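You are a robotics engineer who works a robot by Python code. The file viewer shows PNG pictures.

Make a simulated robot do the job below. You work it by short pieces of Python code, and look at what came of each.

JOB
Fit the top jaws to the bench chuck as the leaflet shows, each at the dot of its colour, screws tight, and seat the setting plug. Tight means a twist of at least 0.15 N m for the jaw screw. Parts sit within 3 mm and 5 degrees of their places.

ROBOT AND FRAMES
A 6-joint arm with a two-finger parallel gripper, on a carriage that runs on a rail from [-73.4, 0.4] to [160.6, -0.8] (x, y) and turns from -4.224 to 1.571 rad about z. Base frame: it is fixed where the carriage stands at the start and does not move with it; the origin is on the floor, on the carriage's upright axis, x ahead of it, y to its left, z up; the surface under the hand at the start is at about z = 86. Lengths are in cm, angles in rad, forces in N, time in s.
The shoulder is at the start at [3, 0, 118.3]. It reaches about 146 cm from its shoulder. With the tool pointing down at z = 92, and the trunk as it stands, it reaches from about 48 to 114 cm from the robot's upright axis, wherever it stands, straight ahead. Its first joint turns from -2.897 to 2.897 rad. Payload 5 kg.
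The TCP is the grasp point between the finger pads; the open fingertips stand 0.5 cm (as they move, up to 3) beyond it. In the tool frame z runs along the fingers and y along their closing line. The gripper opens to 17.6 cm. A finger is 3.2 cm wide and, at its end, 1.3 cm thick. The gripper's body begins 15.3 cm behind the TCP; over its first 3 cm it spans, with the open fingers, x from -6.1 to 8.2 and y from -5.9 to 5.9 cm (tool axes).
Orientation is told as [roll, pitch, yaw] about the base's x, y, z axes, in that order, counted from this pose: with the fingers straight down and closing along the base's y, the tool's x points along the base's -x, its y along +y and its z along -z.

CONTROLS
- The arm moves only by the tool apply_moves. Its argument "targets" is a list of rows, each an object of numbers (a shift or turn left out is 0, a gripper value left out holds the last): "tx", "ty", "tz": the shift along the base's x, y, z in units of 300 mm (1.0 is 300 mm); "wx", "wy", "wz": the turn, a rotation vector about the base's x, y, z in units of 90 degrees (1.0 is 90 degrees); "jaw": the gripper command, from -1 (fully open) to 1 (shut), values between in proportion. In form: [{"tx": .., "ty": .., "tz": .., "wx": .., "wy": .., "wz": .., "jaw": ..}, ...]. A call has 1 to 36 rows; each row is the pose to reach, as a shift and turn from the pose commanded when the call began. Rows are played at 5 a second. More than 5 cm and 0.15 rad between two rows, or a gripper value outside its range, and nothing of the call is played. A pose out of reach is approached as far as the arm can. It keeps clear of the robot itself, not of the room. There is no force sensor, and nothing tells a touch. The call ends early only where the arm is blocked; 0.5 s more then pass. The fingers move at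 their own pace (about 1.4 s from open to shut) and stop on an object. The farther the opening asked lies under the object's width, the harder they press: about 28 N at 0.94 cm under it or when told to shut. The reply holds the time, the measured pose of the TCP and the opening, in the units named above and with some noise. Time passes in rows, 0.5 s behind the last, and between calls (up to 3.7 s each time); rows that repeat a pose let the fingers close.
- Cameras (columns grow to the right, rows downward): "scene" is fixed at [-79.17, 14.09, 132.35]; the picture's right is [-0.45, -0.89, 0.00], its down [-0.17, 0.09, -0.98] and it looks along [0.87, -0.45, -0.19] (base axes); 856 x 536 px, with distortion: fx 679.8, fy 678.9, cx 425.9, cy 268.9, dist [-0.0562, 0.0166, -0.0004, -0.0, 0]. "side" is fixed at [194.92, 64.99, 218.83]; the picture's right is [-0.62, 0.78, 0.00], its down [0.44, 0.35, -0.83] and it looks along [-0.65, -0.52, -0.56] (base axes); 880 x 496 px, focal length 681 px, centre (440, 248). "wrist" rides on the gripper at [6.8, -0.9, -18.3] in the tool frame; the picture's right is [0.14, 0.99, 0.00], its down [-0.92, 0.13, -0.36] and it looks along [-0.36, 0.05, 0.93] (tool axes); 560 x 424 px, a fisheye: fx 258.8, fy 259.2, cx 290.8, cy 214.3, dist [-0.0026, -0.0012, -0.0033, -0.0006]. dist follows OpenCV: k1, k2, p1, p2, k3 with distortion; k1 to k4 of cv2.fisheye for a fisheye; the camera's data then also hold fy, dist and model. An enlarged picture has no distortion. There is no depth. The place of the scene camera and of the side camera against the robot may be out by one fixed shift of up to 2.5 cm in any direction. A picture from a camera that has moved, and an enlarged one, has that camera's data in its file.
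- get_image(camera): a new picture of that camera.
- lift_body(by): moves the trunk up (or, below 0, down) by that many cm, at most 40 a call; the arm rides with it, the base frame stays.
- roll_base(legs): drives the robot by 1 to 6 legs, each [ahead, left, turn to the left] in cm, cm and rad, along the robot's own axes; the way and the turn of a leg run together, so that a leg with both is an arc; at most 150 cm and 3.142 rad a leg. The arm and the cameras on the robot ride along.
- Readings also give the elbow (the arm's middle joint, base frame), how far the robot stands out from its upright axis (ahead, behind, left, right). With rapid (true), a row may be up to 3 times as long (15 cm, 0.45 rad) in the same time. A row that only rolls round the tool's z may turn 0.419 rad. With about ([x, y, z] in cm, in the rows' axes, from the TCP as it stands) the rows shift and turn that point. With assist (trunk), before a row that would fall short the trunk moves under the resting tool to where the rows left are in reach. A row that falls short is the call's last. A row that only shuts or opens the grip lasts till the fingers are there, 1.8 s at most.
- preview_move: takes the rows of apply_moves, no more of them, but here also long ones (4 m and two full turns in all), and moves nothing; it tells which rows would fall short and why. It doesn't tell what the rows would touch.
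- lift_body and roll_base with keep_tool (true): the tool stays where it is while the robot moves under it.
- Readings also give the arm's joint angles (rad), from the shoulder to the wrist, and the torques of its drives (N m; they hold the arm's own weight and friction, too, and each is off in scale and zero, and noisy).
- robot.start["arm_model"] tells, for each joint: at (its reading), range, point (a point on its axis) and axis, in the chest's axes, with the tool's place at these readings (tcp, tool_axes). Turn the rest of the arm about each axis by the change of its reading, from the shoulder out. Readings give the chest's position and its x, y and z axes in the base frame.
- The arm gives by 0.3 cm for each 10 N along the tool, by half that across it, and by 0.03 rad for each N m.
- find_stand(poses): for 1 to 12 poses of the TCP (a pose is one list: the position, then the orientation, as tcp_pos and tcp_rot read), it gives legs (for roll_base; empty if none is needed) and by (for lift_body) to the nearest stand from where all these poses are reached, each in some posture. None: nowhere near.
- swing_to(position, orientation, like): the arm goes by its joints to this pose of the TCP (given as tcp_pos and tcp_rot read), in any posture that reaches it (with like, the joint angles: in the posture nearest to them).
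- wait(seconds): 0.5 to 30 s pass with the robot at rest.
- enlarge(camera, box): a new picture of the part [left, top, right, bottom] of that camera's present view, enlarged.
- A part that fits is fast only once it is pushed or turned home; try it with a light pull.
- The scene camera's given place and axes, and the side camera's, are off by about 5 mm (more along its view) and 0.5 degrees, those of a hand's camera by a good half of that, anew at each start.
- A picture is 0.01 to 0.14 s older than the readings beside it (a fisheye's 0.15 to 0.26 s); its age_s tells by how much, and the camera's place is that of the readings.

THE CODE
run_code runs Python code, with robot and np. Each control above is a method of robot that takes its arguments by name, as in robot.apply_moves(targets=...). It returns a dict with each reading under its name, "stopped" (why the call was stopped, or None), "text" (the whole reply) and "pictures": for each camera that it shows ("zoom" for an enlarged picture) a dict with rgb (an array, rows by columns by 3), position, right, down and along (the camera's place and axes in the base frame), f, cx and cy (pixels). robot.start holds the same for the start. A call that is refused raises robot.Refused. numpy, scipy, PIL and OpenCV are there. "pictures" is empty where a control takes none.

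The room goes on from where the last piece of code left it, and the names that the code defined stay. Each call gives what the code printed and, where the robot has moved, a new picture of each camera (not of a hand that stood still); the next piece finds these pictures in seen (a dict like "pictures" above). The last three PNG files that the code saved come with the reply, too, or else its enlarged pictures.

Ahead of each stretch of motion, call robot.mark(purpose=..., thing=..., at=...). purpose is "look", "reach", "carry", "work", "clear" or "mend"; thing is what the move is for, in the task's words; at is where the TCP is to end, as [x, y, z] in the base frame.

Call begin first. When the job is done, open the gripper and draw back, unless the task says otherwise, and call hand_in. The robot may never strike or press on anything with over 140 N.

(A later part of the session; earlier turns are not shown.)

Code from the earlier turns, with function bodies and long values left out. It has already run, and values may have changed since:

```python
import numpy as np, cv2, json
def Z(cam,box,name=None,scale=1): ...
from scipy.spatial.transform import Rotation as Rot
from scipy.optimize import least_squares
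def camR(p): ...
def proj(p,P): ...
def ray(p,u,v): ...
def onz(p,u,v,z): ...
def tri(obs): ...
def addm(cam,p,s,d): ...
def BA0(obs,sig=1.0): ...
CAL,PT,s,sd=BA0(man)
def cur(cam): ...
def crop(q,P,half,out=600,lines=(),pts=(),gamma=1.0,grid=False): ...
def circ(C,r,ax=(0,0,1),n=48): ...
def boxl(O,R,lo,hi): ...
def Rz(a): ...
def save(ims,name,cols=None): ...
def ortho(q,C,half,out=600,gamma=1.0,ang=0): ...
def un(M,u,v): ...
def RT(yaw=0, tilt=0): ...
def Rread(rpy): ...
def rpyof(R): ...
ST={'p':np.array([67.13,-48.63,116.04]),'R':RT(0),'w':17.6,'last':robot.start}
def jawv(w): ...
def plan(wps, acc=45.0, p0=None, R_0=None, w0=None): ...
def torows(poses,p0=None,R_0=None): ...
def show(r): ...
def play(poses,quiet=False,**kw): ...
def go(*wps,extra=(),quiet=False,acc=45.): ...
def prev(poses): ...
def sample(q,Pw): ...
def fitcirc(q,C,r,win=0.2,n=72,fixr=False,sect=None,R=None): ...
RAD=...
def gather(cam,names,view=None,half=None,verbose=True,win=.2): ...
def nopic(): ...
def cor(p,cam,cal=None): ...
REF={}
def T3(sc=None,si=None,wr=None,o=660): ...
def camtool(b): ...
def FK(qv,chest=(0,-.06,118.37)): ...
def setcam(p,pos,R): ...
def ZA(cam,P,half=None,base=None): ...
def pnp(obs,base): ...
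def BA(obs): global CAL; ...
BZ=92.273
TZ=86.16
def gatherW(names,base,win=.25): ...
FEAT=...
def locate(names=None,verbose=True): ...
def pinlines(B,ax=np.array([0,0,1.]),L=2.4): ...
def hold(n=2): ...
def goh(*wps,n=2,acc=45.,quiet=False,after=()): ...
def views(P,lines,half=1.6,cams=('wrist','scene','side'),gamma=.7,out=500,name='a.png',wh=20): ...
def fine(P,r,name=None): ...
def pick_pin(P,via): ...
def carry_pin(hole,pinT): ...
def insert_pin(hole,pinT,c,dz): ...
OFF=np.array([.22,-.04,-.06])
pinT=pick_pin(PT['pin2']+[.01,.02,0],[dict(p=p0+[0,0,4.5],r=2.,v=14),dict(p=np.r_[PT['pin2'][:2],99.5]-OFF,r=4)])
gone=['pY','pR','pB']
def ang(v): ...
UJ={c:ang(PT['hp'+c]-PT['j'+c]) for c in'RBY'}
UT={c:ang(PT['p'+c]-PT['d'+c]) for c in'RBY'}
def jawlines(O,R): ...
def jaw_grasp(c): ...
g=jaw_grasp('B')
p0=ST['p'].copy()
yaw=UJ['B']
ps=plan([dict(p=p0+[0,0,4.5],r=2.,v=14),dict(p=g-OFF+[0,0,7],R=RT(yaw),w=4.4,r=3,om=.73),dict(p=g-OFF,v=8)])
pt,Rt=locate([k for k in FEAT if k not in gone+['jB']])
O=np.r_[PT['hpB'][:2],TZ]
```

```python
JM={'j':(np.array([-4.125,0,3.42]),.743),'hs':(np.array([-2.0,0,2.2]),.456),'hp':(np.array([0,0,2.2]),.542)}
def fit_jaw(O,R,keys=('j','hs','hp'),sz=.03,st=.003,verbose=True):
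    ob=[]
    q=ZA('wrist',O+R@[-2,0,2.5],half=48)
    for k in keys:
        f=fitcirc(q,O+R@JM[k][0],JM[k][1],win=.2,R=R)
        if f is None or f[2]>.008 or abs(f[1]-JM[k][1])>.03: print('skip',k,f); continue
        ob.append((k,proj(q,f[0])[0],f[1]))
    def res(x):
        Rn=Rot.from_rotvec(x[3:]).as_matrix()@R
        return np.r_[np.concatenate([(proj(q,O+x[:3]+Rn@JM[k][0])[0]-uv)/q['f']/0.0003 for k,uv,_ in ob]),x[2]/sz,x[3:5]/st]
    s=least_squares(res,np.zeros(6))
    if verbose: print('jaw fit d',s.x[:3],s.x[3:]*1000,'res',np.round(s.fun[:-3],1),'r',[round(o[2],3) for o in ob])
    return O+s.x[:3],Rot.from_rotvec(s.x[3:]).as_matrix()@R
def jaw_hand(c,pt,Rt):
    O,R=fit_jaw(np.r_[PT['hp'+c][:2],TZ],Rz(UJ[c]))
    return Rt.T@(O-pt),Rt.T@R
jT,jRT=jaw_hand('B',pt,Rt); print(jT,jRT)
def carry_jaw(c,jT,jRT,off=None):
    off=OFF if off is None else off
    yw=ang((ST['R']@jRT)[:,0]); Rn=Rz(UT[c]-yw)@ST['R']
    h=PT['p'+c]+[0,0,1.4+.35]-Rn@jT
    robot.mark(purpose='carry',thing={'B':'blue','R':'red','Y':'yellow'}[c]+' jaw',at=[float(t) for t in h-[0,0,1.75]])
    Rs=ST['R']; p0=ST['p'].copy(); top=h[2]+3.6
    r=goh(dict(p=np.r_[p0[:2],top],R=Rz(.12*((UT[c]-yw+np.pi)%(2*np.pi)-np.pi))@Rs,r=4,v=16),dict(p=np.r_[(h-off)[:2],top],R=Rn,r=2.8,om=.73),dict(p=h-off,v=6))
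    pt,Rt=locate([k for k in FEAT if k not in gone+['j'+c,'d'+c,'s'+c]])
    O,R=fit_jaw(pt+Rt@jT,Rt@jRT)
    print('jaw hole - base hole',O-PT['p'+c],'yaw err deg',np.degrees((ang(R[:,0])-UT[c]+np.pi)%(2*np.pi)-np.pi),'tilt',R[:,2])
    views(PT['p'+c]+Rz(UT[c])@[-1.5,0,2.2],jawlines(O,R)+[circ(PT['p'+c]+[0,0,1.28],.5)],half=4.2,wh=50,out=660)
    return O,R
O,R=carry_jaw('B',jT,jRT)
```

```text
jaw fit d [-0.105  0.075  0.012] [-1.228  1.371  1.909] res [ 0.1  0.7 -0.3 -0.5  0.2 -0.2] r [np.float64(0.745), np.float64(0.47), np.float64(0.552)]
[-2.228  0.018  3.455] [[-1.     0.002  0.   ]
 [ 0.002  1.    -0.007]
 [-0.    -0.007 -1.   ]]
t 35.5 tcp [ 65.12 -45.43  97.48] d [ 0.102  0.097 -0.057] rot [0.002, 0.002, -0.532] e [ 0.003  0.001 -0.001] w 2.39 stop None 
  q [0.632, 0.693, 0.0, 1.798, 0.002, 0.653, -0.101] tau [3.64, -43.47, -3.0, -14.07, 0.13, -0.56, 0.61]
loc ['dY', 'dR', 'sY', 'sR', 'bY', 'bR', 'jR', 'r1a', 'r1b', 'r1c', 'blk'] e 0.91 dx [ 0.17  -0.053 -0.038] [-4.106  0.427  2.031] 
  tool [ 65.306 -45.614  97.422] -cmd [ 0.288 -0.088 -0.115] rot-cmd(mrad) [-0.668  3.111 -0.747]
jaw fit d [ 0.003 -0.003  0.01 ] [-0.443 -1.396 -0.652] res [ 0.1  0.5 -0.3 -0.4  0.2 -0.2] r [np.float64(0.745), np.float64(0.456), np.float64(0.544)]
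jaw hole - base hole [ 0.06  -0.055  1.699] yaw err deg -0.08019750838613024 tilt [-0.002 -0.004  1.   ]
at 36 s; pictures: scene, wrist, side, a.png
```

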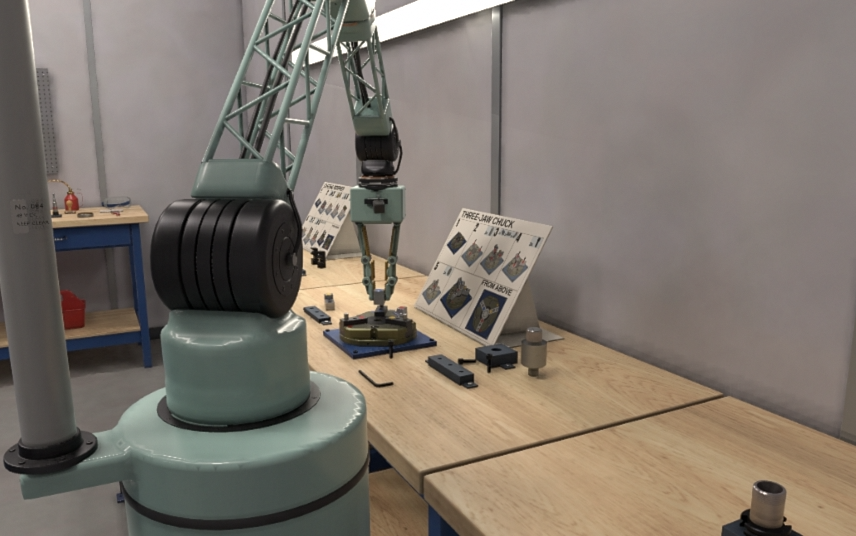

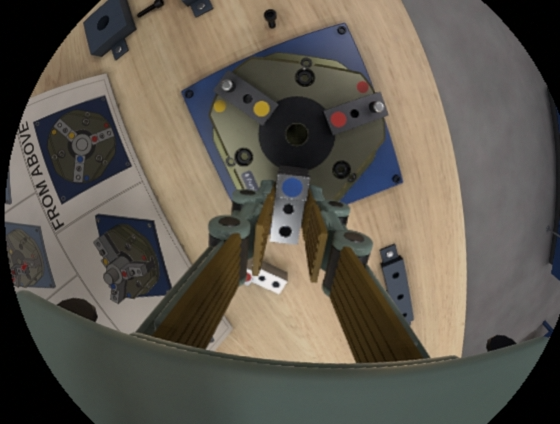

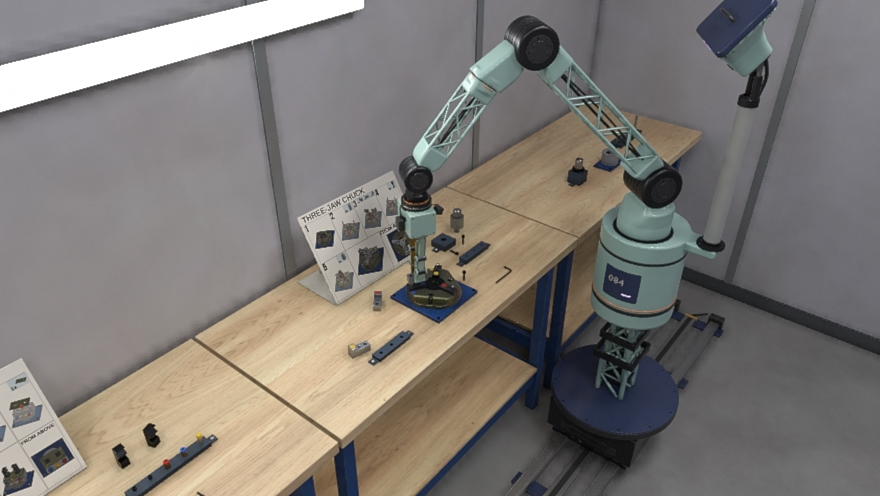

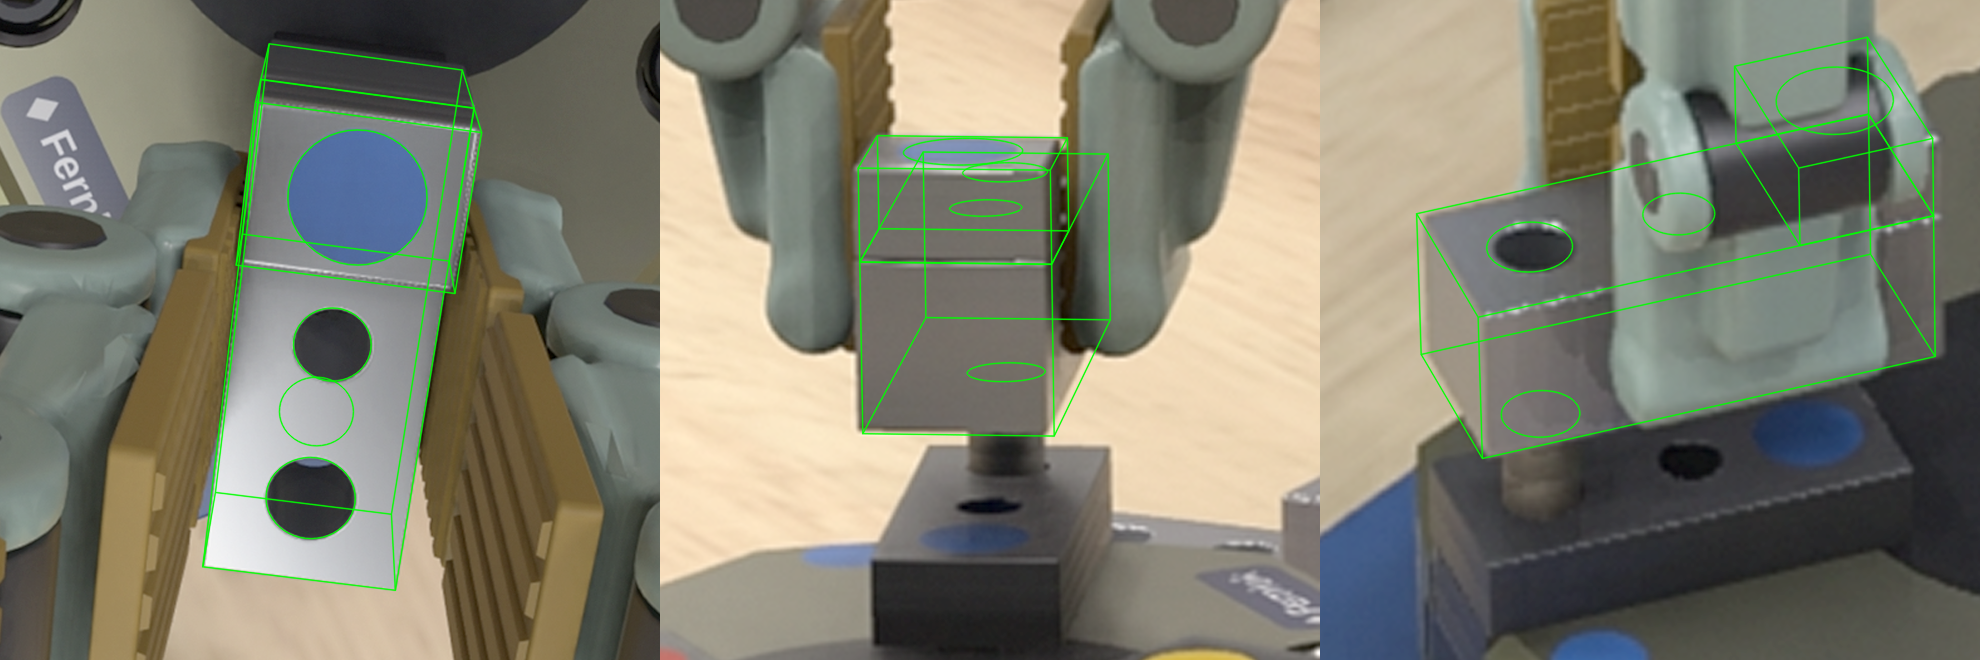

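```python
def seat_jaw(c,O,R,cxy,dyaw=0):
    p0=ST['p'].copy(); dz=O[2]-BZ; Rn=Rz(dyaw)@ST['R']
    r=goh(dict(p=p0+[cxy[0],cxy[1],-.12],R=Rn,v=1.,r=.05),dict(p=p0+[cxy[0],cxy[1],-dz-.2],v=2.),n=1)
    pt,Rt=locate([k for k in FEAT if k not in gone+['j'+c,'d'+c,'s'+c]])
    O,R=fit_jaw(pt+Rt@jT,Rt@jRT)
    print('jaw hole - base hole',O-PT['p'+c],'screw hole',O+R@[-2,0,0]-PT['s'+c],'yaw err deg',np.degrees((ang(R[:,0])-UT[c]+np.pi)%(2*np.pi)-np.pi),'tilt',R[:,2])
    views(PT['p'+c]+Rz(UT[c])@[-1.5,0,1.2],jawlines(O,R),half=4.2,wh=50,out=660)
    return O,R
O,R=seat_jaw('B',O,R,(-.055,.04))
```

```text
t 37.0 tcp [ 65.1  -45.53  95.67] d [ 0.137 -0.043  0.031] rot [0.002, 0.0, -0.533] e [ 0.002 -0.001 -0.002] w 2.39 stop None 
  q [0.634, 0.712, 0.0, 1.805, 0.002, 0.627, -0.101] tau [2.32, -44.38, -4.66, -13.9, 0.17, -0.37, 0.83]
loc ['dY', 'dR', 'sY', 'sR', 'bY', 'bR', 'jR', 'r1a', 'r1b', 'blk'] e 0.52 dx [0.056 0.174 0.116] [2.099 2.037 2.219] 
  tool [ 65.192 -45.539  95.855] -cmd [ 0.23  -0.052  0.216] rot-cmd(mrad) [-3.191 -0.299 -1.655]
jaw fit d [ 0.003 -0.003  0.009] [-0.442 -1.321 -0.474] res [ 0.1  0.5 -0.3 -0.5  0.2 -0.1] r [np.float64(0.745), np.float64(0.456), np.float64(0.544)]
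jaw hole - base hole [-0.043  0.01   0.14 ] screw hole [-0.045  0.013  0.132] yaw err deg -0.12182451639519272 tilt [-0.005 -0.002  1.   ]
at 37 s; pictures: scene, wrist, side, a.png
```

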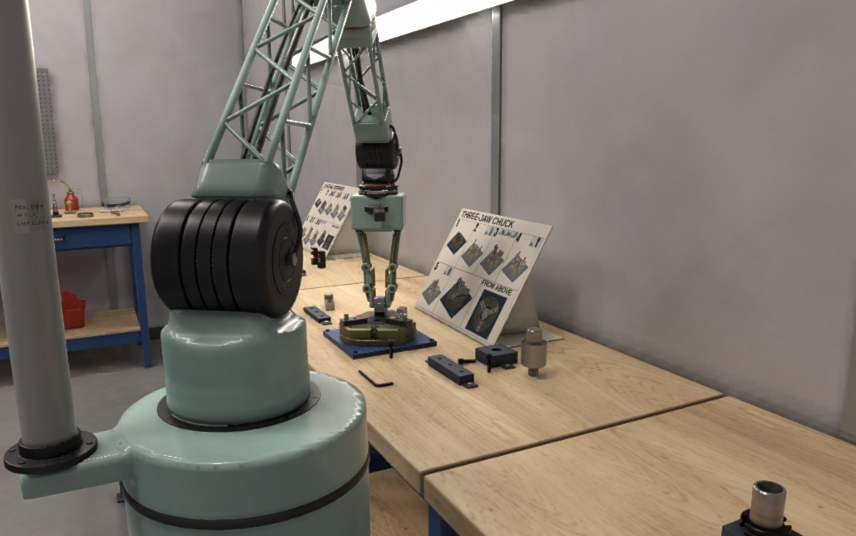

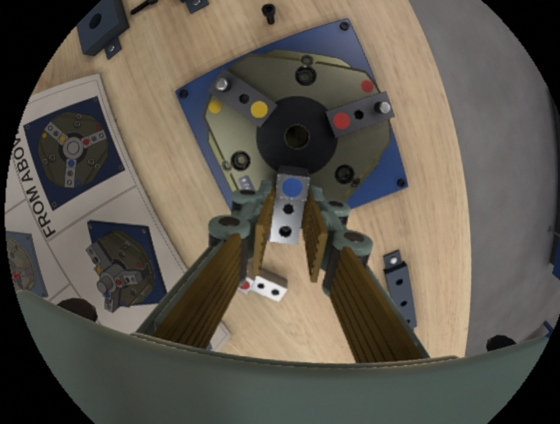

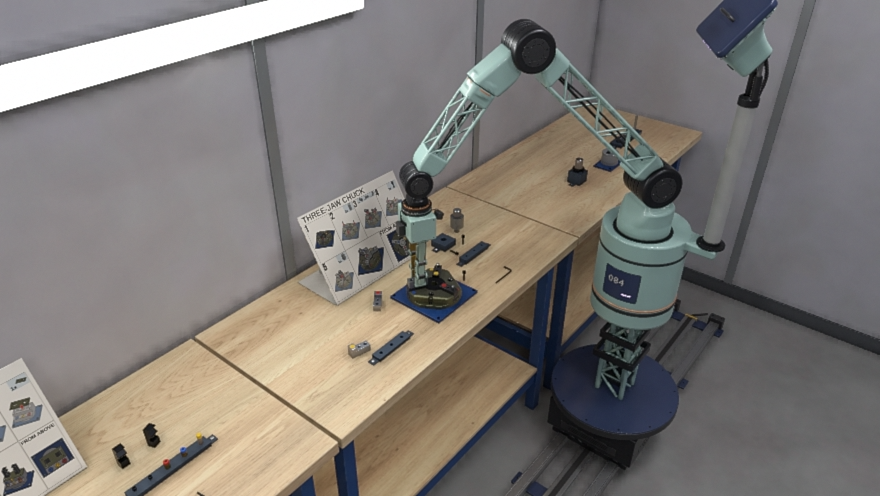

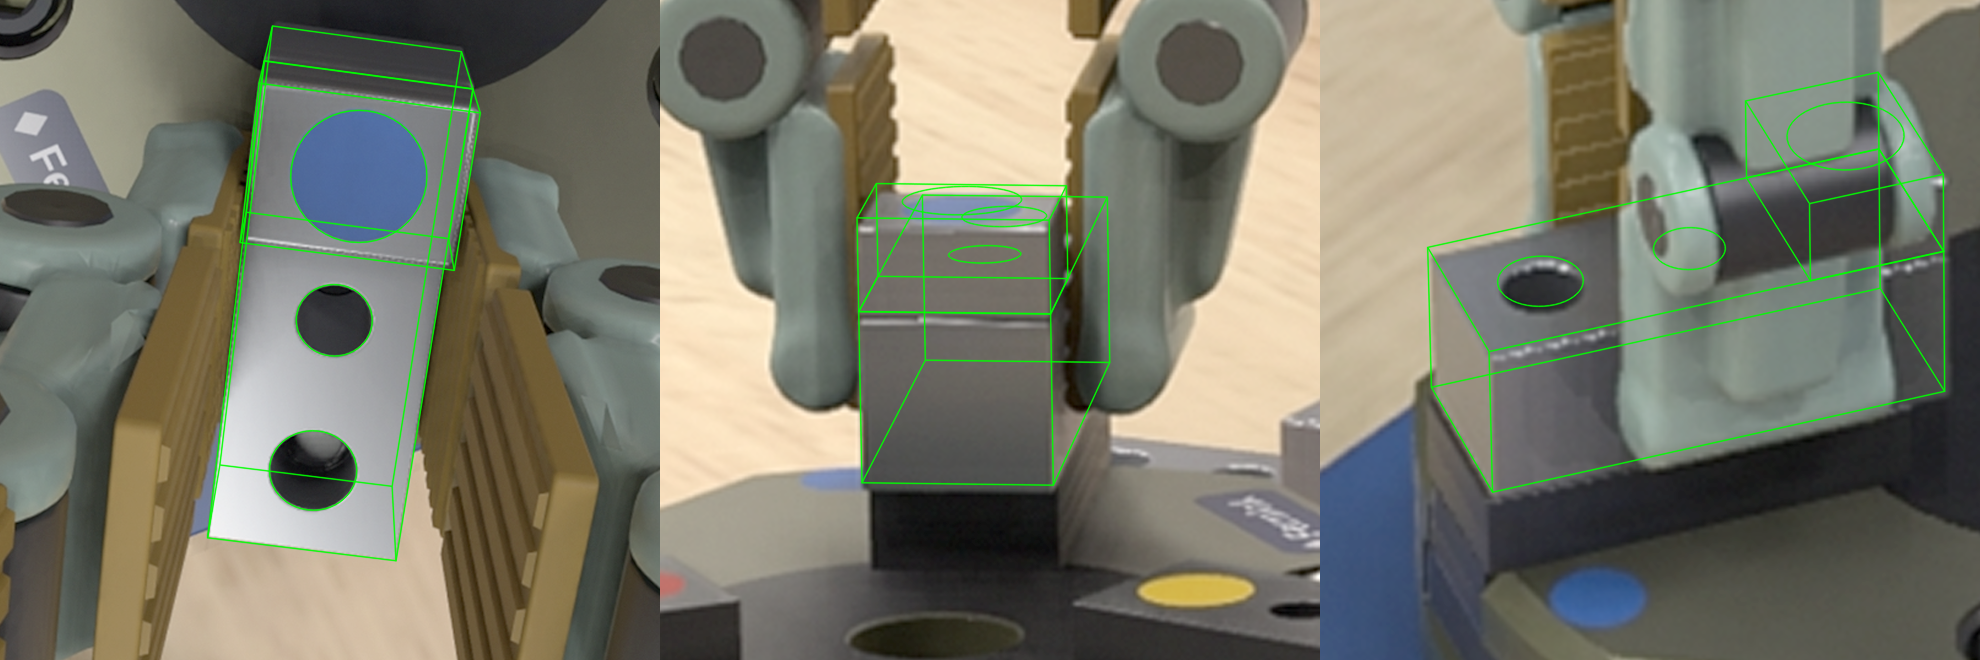

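```python
CC=np.mean([PT['d'+c] for c in'RBY'],0); CC[2]=91.097; print(CC)
f=fitcirc(ZA('wrist',CC,half=30),CC,1.02,win=.2); print(f)
PT['C']=f[0]; RAD['C']=f[1]
for c in'RBY':
    P=CC+Rz(UT[c]+np.pi)@[5.4,0,0]; f=fitcirc(ZA('wrist',P,half=30),P,.92,win=.15); print(c,f,f[0]-P)
FEAT=FEAT+['C']
gone=['pY','pR','pB','dB','sB','jB']
g=jaw_grasp('Y'); p0=ST['p'].copy(); yaw=UJ['Y']-np.pi
robot.mark(purpose='clear',thing='blue jaw',at=[65.2,-45.5,101.])
play([(p0+[0,0,.15],ST['R'],2.6),(p0+[0,0,.2],ST['R'],4.3)],quiet=True)
robot.mark(purpose='reach',thing='yellow jaw',at=[float(t) for t in g])
ps=plan([dict(p=p0+[0,0,6],r=2.5,v=14),dict(p=np.r_[(g-OFF)[:2],100.],R=RT(yaw),r=5),dict(p=g-OFF,v=9)])
r=play(ps+[(ps[-1][0],ps[-1][1],0.)]*2)
pt,Rt=locate([k for k in FEAT if k not in gone+['jY']])
jT,jRT=jaw_hand('Y',pt,Rt); print(jT,jRT)
if 2.2<r['grip_width']<2.5: O,R=carry_jaw('Y',jT,jRT,off=np.array([.23,-.05,-.1]))
```

```text
[ 60.61  -42.848  91.097]
(array([ 60.618, -42.878,  91.097]), np.float64(1.0684906504920302), 0.007802695235751278)
R (array([ 60.583, -48.394,  91.097]), np.float64(0.9451506945188497), 0.001428275387190633) [ 0.006 -0.146  0.   ]
B (array([ 55.904, -40.108,  91.097]), np.float64(0.8589181613037564), 0.009095183981156652) [-0.046  0.012  0.   ]
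Y (array([ 65.422, -40.099,  91.097]), np.float64(0.9440560928499456), 0.0017407614096392465) [0.122 0.072 0.   ]
t 42.0 tcp [ 94.97 -42.88  89.58] d [ 0.203  0.058 -0.07 ] rot [0.003, -0.002, -0.252] e [ 0.002 -0.003  0.002] w 2.42 stop None 
  q [0.438, 1.082, 0.0, 1.066, 0.003, 0.991, -0.187] tau [2.8, -57.52, -3.44, -20.63, 0.4, -0.53, 0.56]
loc ['r1a', 'r1b', 'r1c'] e 0.37 dx [ 0.1   -0.013 -0.069] [ 1.224 -0.052  0.41 ] 
  tool [ 94.984 -42.961  89.614] -cmd [ 0.217 -0.024 -0.036] rot-cmd(mrad) [-1.519 -6.303  0.049]
jaw fit d [-0.002  0.033 -0.002] [0.024 0.008 0.274] res [-0.   0.1 -0.  -0.1  0.   0. ] r [np.float64(0.744), np.float64(0.454), np.float64(0.534)]
[2.226 0.016 3.441] [[ 1.    -0.    -0.006]
 [-0.    -1.     0.   ]
 [-0.006 -0.    -1.   ]]
t 45.8 tcp [ 55.74 -45.46  97.51] d [ 0.008  0.016 -0.055] rot [-0.002, -0.001, 0.522] e [-0.001 -0.002  0.003] w 2.42 stop None 
  q [0.71, 0.618, 0.0, 1.977, -0.002, 0.546, -1.229] tau [2.87, -40.75, -5.07, -13.59, 0.01, -0.68, 0.84]
loc ['bY', 'jR', 'r2a', 'r2b'] e 0.51 dx [ 0.103 -0.015 -0.096] [-1.55  -0.913  1.266] 
  tool [ 55.915 -45.521  97.466] -cmd [ 0.182 -0.045 -0.098] rot-cmd(mrad) [-2.844 -2.999  2.412]
jaw fit d [ 0.003 -0.003 -0.002] [0.131 0.011 0.836] res [ 0.   0.2 -0.1 -0.3  0.1  0.1] r [np.float64(0.746), np.float64(0.452), np.float64(0.535)]
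jaw hole - base hole [-0.031 -0.012  1.747] yaw err deg 0.1848002783746763 tilt [0.003 0.006 1.   ]
at 46 s; pictures: scene, wrist, side, a.png
```

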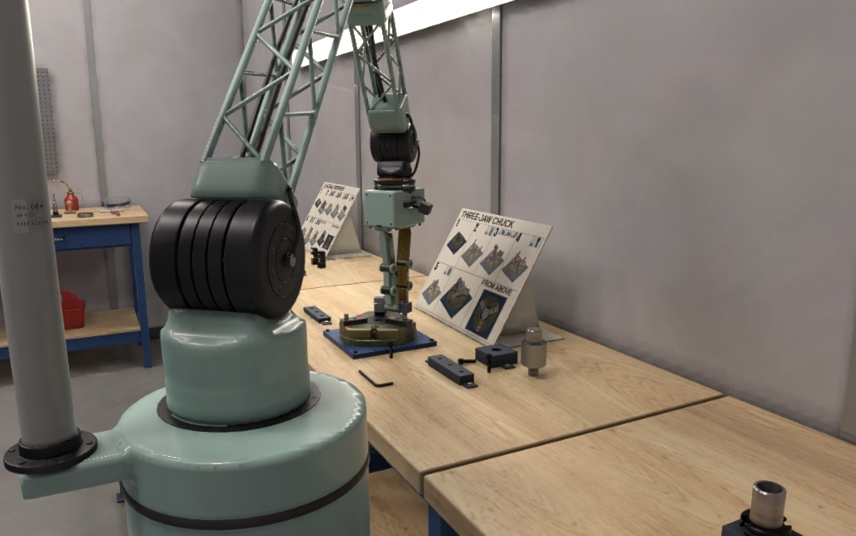

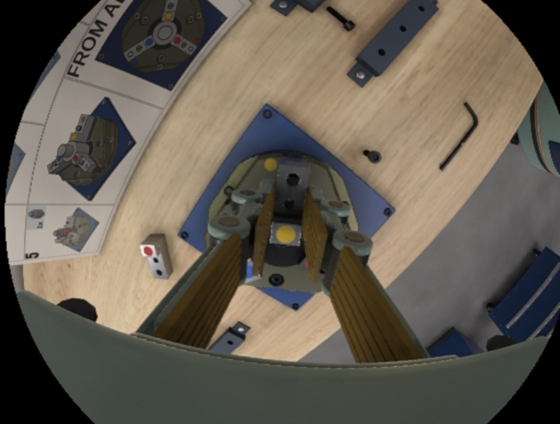

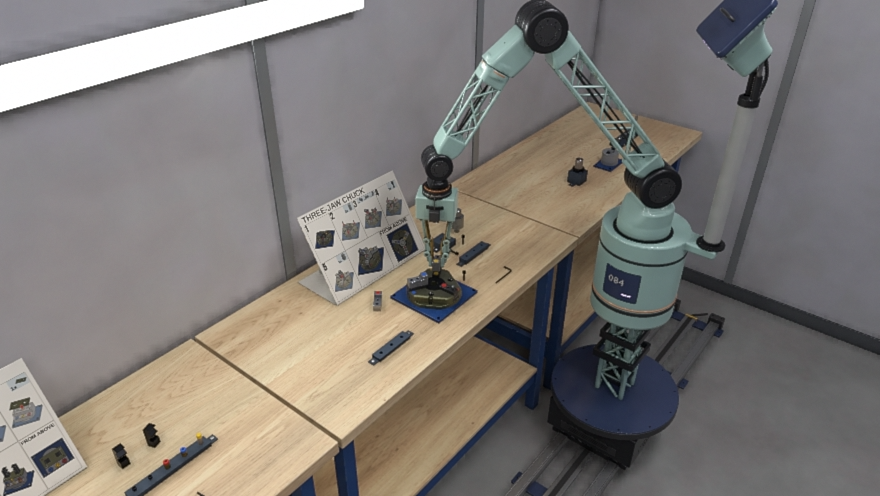

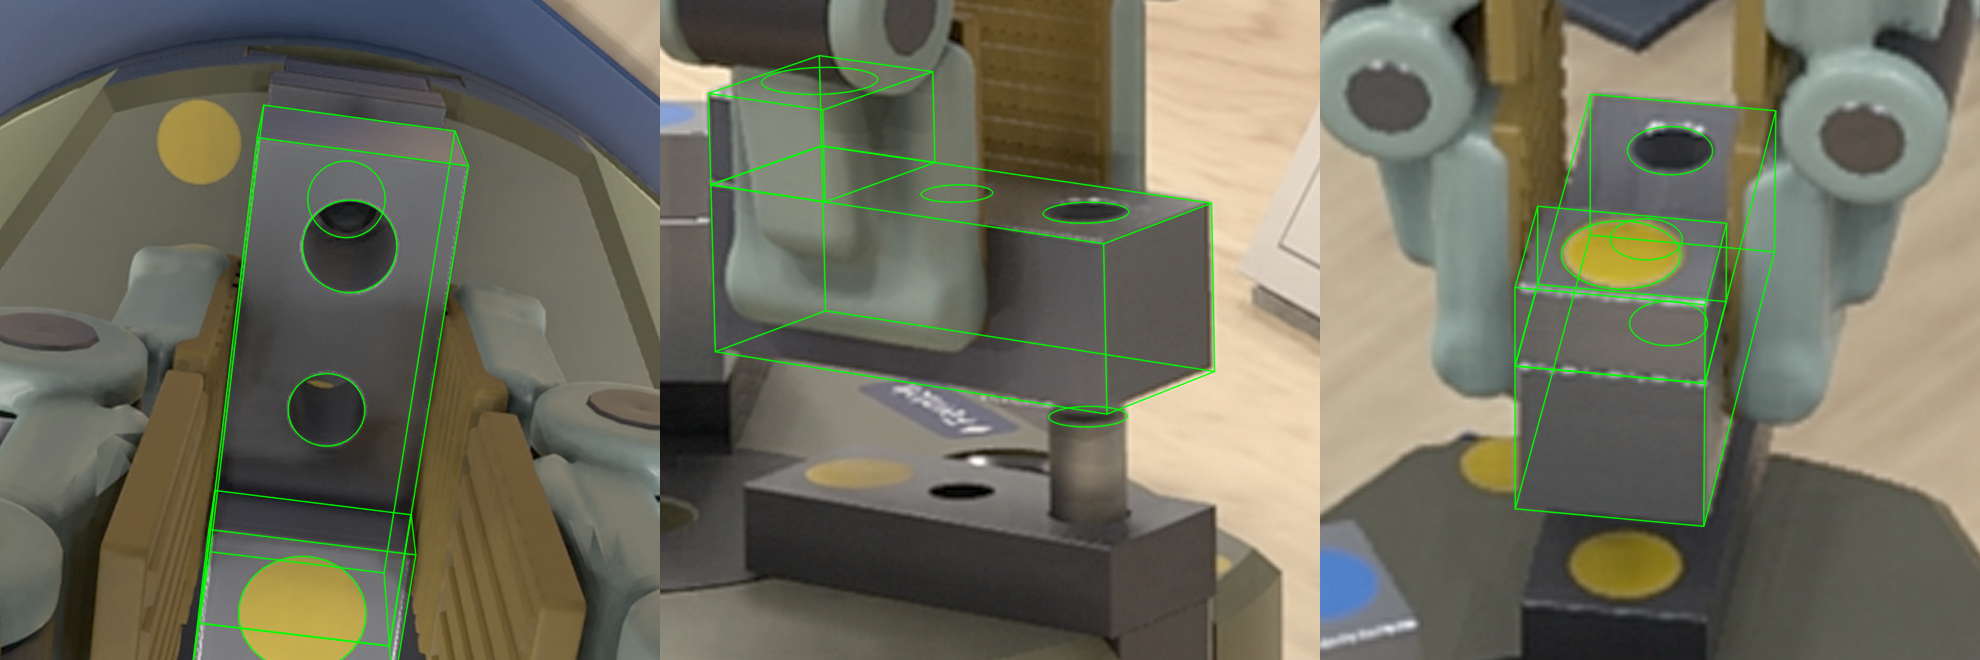

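```python
def seat_jaw(c,O,R,cxy,dyaw=0):
    p0=ST['p'].copy(); dz=O[2]-BZ; Rn=Rz(dyaw)@ST['R']
    r=goh(dict(p=p0+[cxy[0],cxy[1],-.12],R=Rn,v=1.,r=.05),dict(p=p0+[cxy[0],cxy[1],-dz-.22],v=2.),n=2)
    pt,Rt=locate([k for k in FEAT if k not in gone+['j'+c,'d'+c,'s'+c]])
    O,R=fit_jaw(pt+Rt@jT,Rt@jRT)
    print('jaw hole - base hole',O-PT['p'+c],'screw hole',O+R@[-2,0,0]-PT['s'+c],'yaw err deg',np.degrees((ang(R[:,0])-UT[c]+np.pi)%(2*np.pi)-np.pi),'tilt',R[:,2])
    views(PT['p'+c]+Rz(UT[c])@[-1.5,0,1.2],jawlines(O,R),half=4.2,wh=50,out=660)
    return O,R
O,R=seat_jaw('Y',O,R,(.03,.01),-.003)
```

```text
t 47.4 tcp [ 55.82 -45.46  95.7 ] d [0.058 0.006 0.103] rot [0.0, -0.001, 0.522] e [ 0.    -0.001  0.006] w 2.42 stop None 
  q [0.71, 0.642, 0.0, 1.983, 0.0, 0.518, -1.23] tau [3.43, -37.44, -3.32, -10.35, -0.04, -0.51, 0.69]
loc ['dR', 'bY', 'jR', 'r2a', 'r2b', 'C'] e 0.98 dx [ 0.012 -0.096  0.052] [ 2.293 -0.914  2.592] 
  tool [ 55.979 -45.531  95.733] -cmd [ 0.217 -0.066  0.136] rot-cmd(mrad) [ 1.607 -4.935  5.341]
jaw fit d [ 0.001 -0.006 -0.   ] [0.16  0.019 0.1  ] res [ 0.1  0.1 -0.2 -0.2  0.1  0.1] r [np.float64(0.747), np.float64(0.451), np.float64(0.535)]
jaw hole - base hole [ 0.037 -0.011  0.007] screw hole [ 0.038 -0.006  0.005] yaw err deg 0.13959680767806767 tilt [0.001 0.002 1.   ]
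at 47 s; pictures: scene, wrist, side, a.png
```

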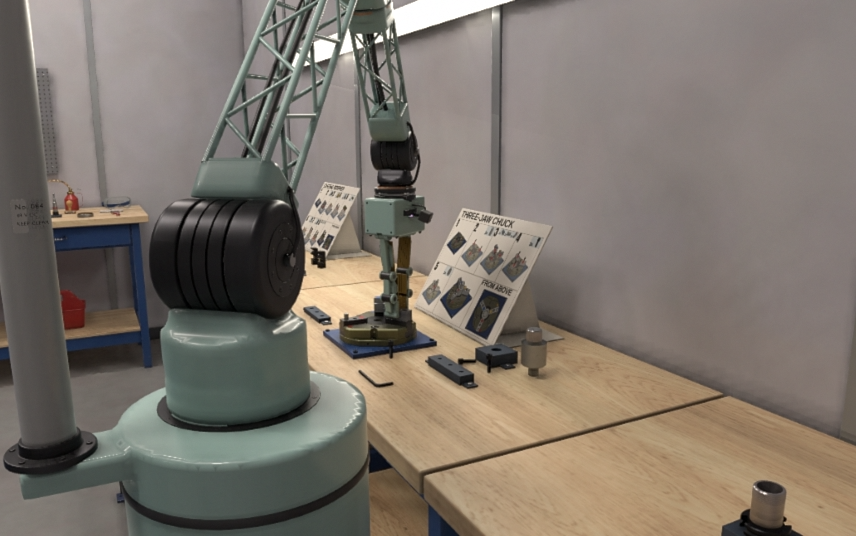

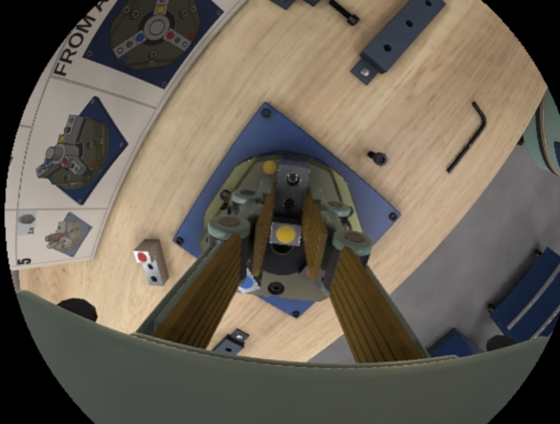

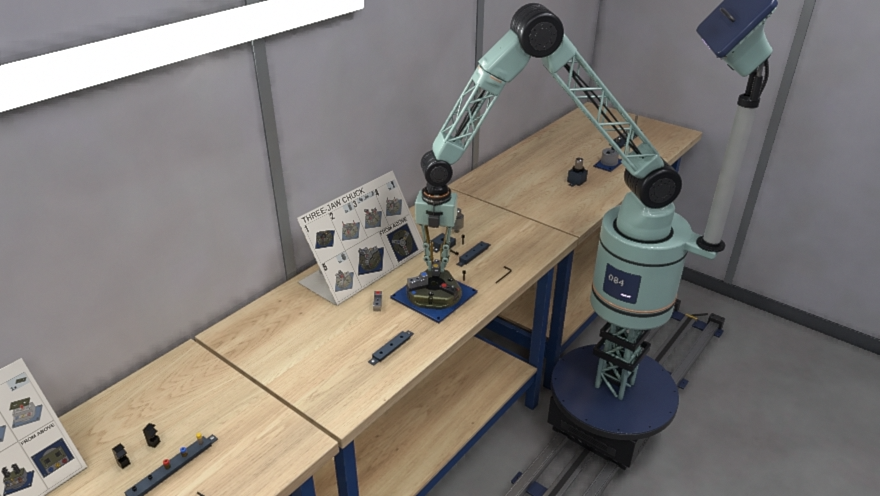

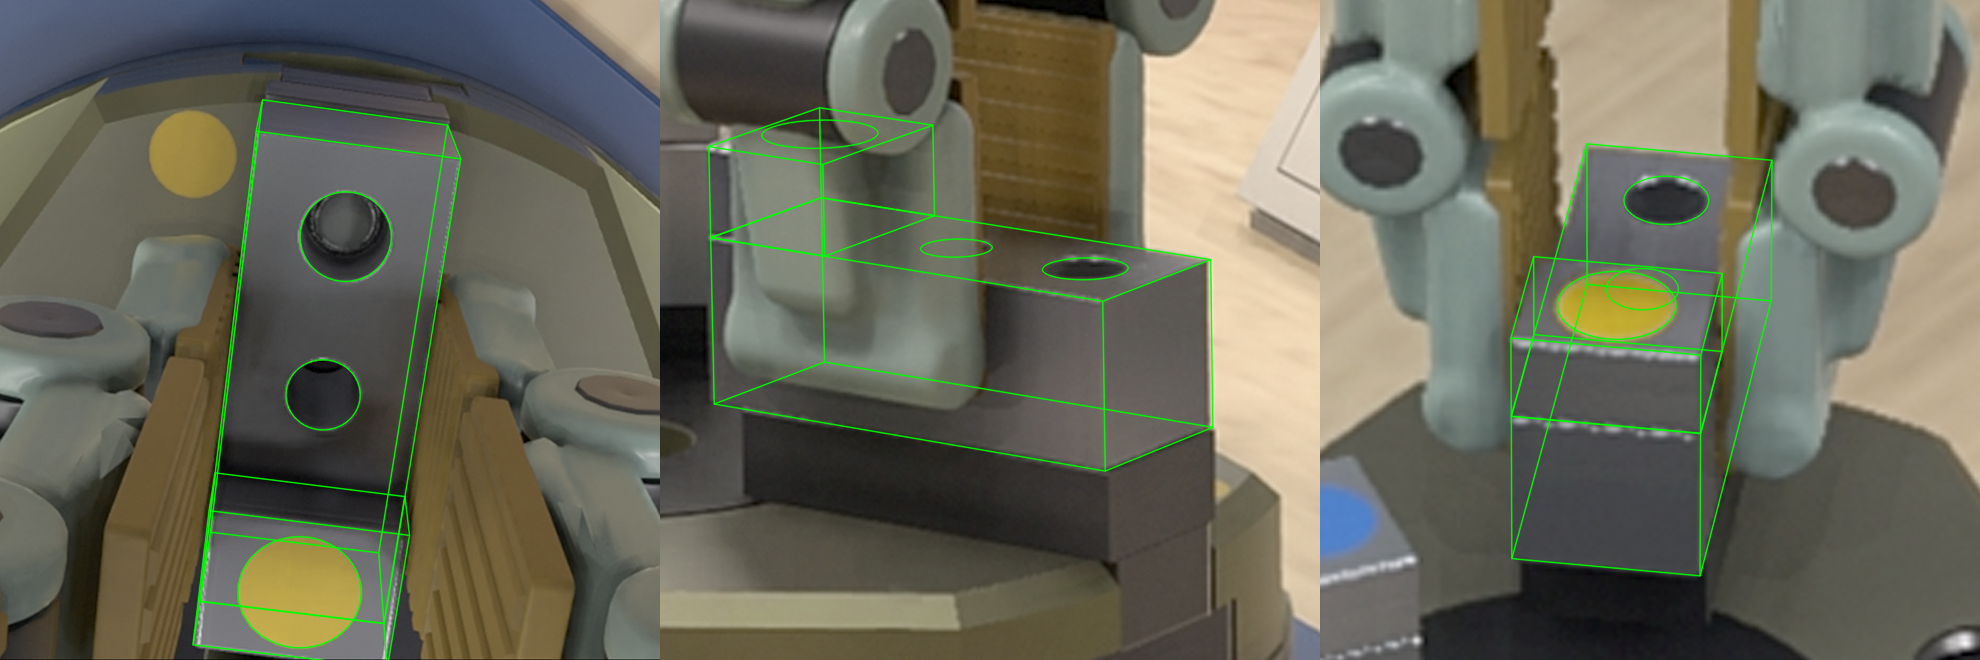

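```python
LS0=np.array([36.6,-52.,TZ+.55])
REF['lie']={c:ZA(c,LS0,half=35 if c=='wrist' else None) for c in('wrist','scene','side')}
REF['key2']=ZA('wrist',PT['keym']+[0,-1,0],half=45)
REF['scr1w']=ZA('wrist',PT['scr1'],half=20)
gone=['pY','pR','pB','dB','sB','jB','dY','sY','jY']
g=jaw_grasp('R'); p0=ST['p'].copy(); yaw=UJ['R']
robot.mark(purpose='clear',thing='yellow jaw',at=[56.,-45.5,101.])
play([(p0+[0,0,.15],ST['R'],2.6),(p0+[0,0,.2],ST['R'],4.3)],quiet=True)
robot.mark(purpose='reach',thing='red jaw',at=[float(t) for t in g])
ps=plan([dict(p=p0+[0,0,6],r=2.5,v=14),dict(p=np.r_[(g-OFF)[:2],100.5],R=RT(yaw),r=4),dict(p=g-OFF,v=9)])
r=play(ps+[(ps[-1][0],ps[-1][1],0.)]*2)
pt,Rt=locate([k for k in FEAT if k not in gone+['jR']])
jT,jRT=jaw_hand('R',pt,Rt); print(jT,jRT)
if 2.2<r['grip_width']<2.5: O,R=carry_jaw('R',jT,jRT,off=np.array([.2,-.03,-.1]))
```

```text
t 52.0 tcp [ 75.12 -53.8   89.72] d [ 0.057 -0.055  0.07 ] rot [0.0, 0.0, 0.665] e [ 0.     0.    -0.001] w 2.41 stop None 
  q [0.641, 0.92, 0.0, 1.466, 0.002, 0.756, -1.307] tau [3.08, -51.88, -2.91, -15.0, 0.39, -0.41, 0.69]
loc ['dR', 'sR', 'bY', 'C'] e 0.56 dx [-0.142 -0.052 -0.183] [ 2.153 -0.434 -0.493] 
  tool [ 75.239 -53.848  89.534] -cmd [ 0.176 -0.103 -0.116] rot-cmd(mrad) [ 3.852 -4.105 -2.241]
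jaw fit d [-0.036 -0.054 -0.01 ] [-0.024  0.652  0.66 ] res [ 0.2  0.1 -0.3 -1.   0.1  0.9] r [np.float64(0.741), np.float64(0.452), np.float64(0.534)]
[-2.193  0.006  3.396] [[-1.     0.003 -0.006]
 [ 0.003  1.     0.   ]
 [ 0.006  0.    -1.   ]]
t 55.1 tcp [ 60.63 -37.37  97.37] d [ 0.192  0.04  -0.148] rot [-0.004, -0.001, 1.56] e [ 0.001 -0.004 -0.002] w 2.41 stop None 
  q [0.578, 0.609, 0.0, 2.002, 0.007, 0.529, -2.145] tau [2.65, -39.94, -5.45, -13.21, 0.21, -0.68, 0.82]
loc ['bY', 'bB', 'r1a', 'r1b', 'r1c', 'r2a', 'r2b', 'r2c', 'blk'] e 0.43 dx [-0.067 -0.181  0.034] [1.709 1.42  2.541] 
  tool [ 60.727 -37.403  97.52 ] -cmd [0.289 0.007 0.001] rot-cmd(mrad) [ 6.308 -6.985 -0.755]
jaw fit d [-0.     0.001 -0.001] [0.32  0.235 0.037] res [ 0.1  0.3 -0.2 -0.7  0.1  0.4] r [np.float64(0.74), np.float64(0.459), np.float64(0.546)]
jaw hole - base hole [0.114 0.06  1.864] yaw err deg -0.04231278741631366 tilt [-0.007 -0.     1.   ]
at 55 s; pictures: scene, wrist, side, a.png
```

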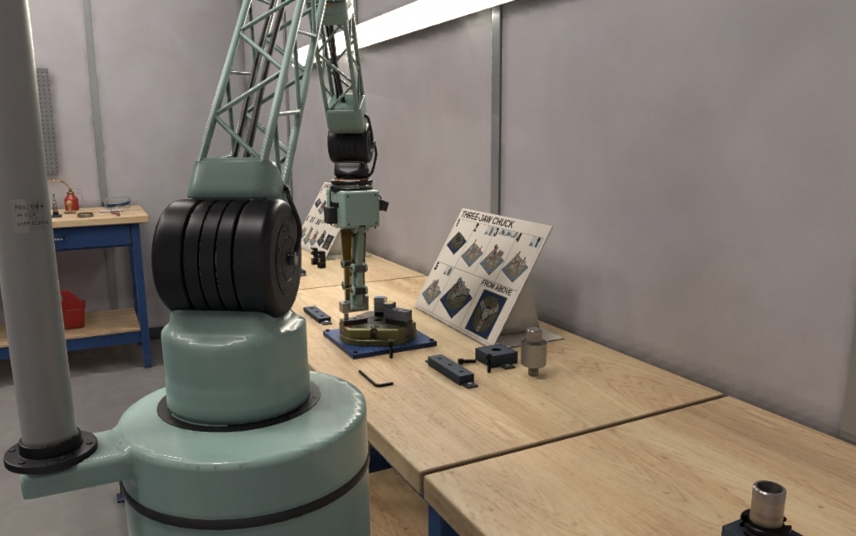

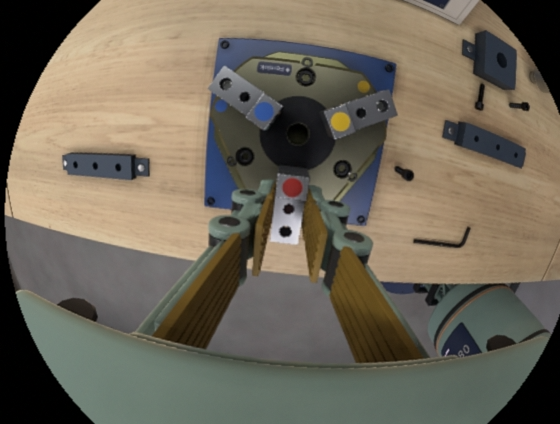

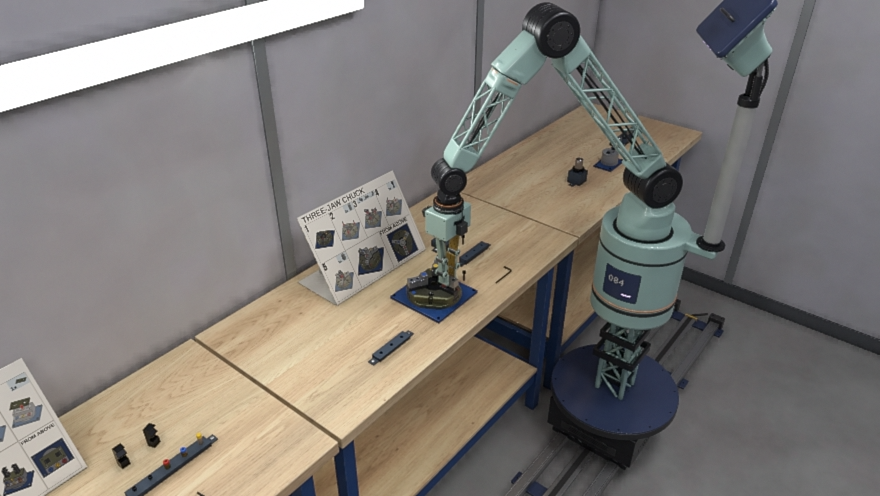

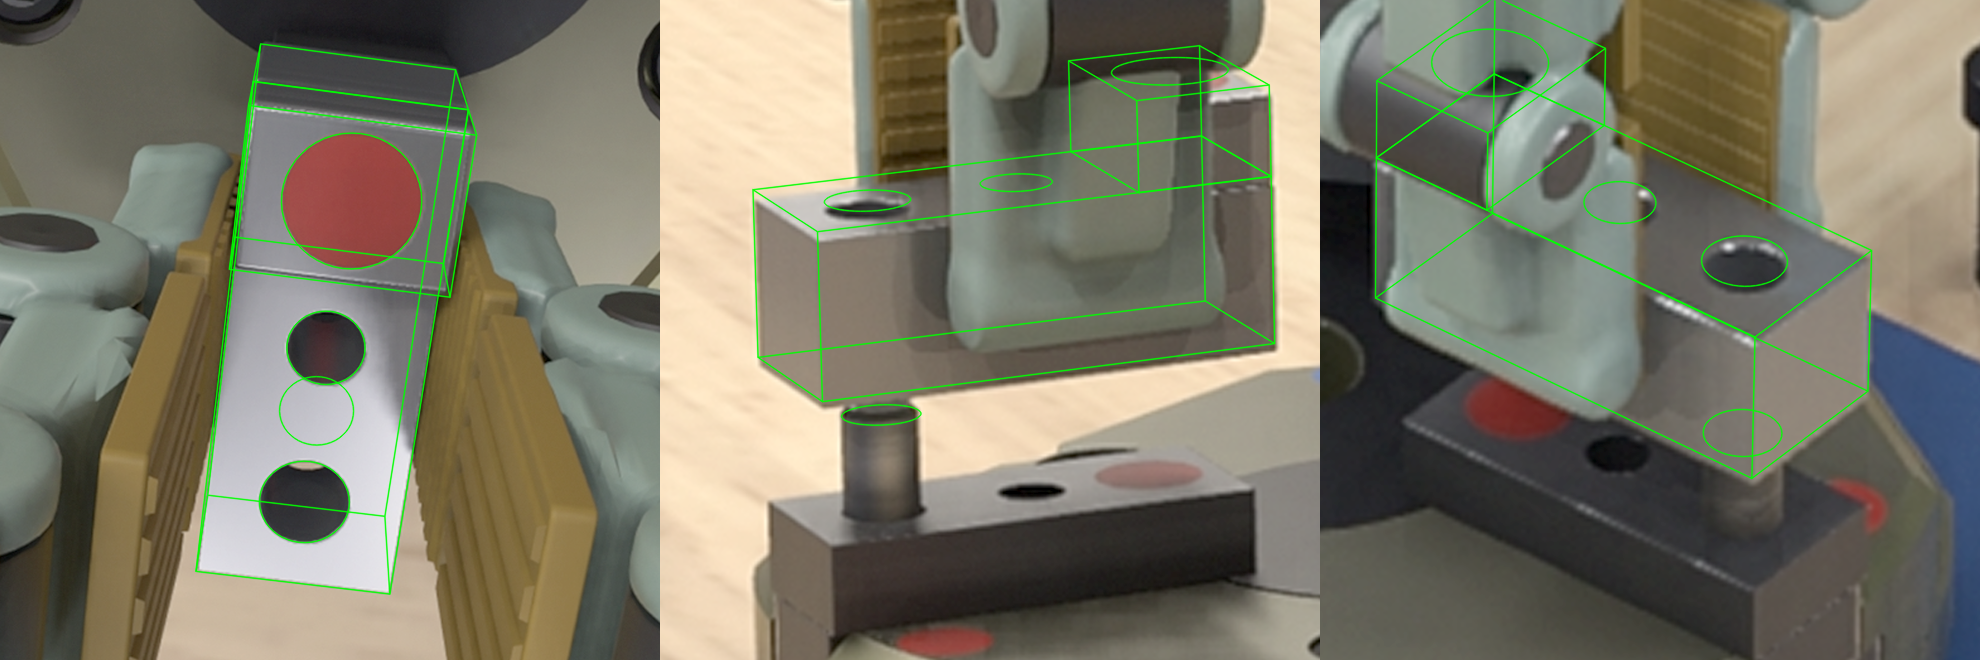

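```python
O[2]-=.06
O,R=seat_jaw('R',O,R,(-.09,-.04))
JP={'R':(O,R)}
for c in'BY':
    Oc,Rc=fit_jaw(PT['p'+c].copy(),Rz(UT[c]),sz=.005,st=.001); JP[c]=(Oc,Rc)
    print(c,Rz(UT[c]).T@(Oc-PT['p'+c]),Rz(UT[c]).T@(Oc+Rc@[-2,0,0]-PT['s'+c]))
```

```text
t 56.8 tcp [ 60.41 -37.39  95.7 ] d [0.062 0.06  0.206] rot [-0.002, -0.001, 1.56] e [ 0.001 -0.002 -0.002] w 2.41 stop None 
  q [0.579, 0.632, 0.0, 2.009, 0.005, 0.501, -2.143] tau [3.13, -37.13, -5.04, -10.55, 0.17, -1.1, 1.03]
loc ['bY', 'bB', 'r1a', 'r1b', 'r1c', 'r2a', 'r2b', 'r2c', 'blk', 'C'] e 2.24 dx [-0.169 -0.107 -0.03 ] [1.379 1.981 2.184] 
  tool [ 60.621 -37.508  95.715] -cmd [ 0.273 -0.058  0.221] rot-cmd(mrad) [ 4.69  -6.612 -1.087]
jaw fit d [ 0.003  0.006 -0.001] [0.246 0.252 0.633] res [ 0.1  0.2 -0.2 -0.6  0.1  0.3] r [np.float64(0.74), np.float64(0.459), np.float64(0.546)]
jaw hole - base hole [ 0.01  -0.047  0.056] screw hole [ 0.007 -0.047  0.058] yaw err deg -0.027431782977188783 tilt [-0.006  0.001  1.   ]
jaw fit d [-0.055  0.019  0.001] [-0.173 -0.314 -3.251] res [-1.1 -0.7  0.9  0.4  0.2  0.2] r [np.float64(0.745), np.float64(0.45), np.float64(0.538)]
B [-0.057 -0.011  0.001] [-0.06  -0.008 -0.001]
jaw fit d [0.049 0.002 0.   ] [-0.044  0.068 -3.226] res [ 0.3 -0.1 -0.4  0.2  0.1 -0. ] r [np.float64(0.747), np.float64(0.448), np.float64(0.534)]
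Y [-0.044  0.023  0.   ] [-0.047  0.031  0.   ]
at 57 s; pictures: scene, wrist, side, a.png
```

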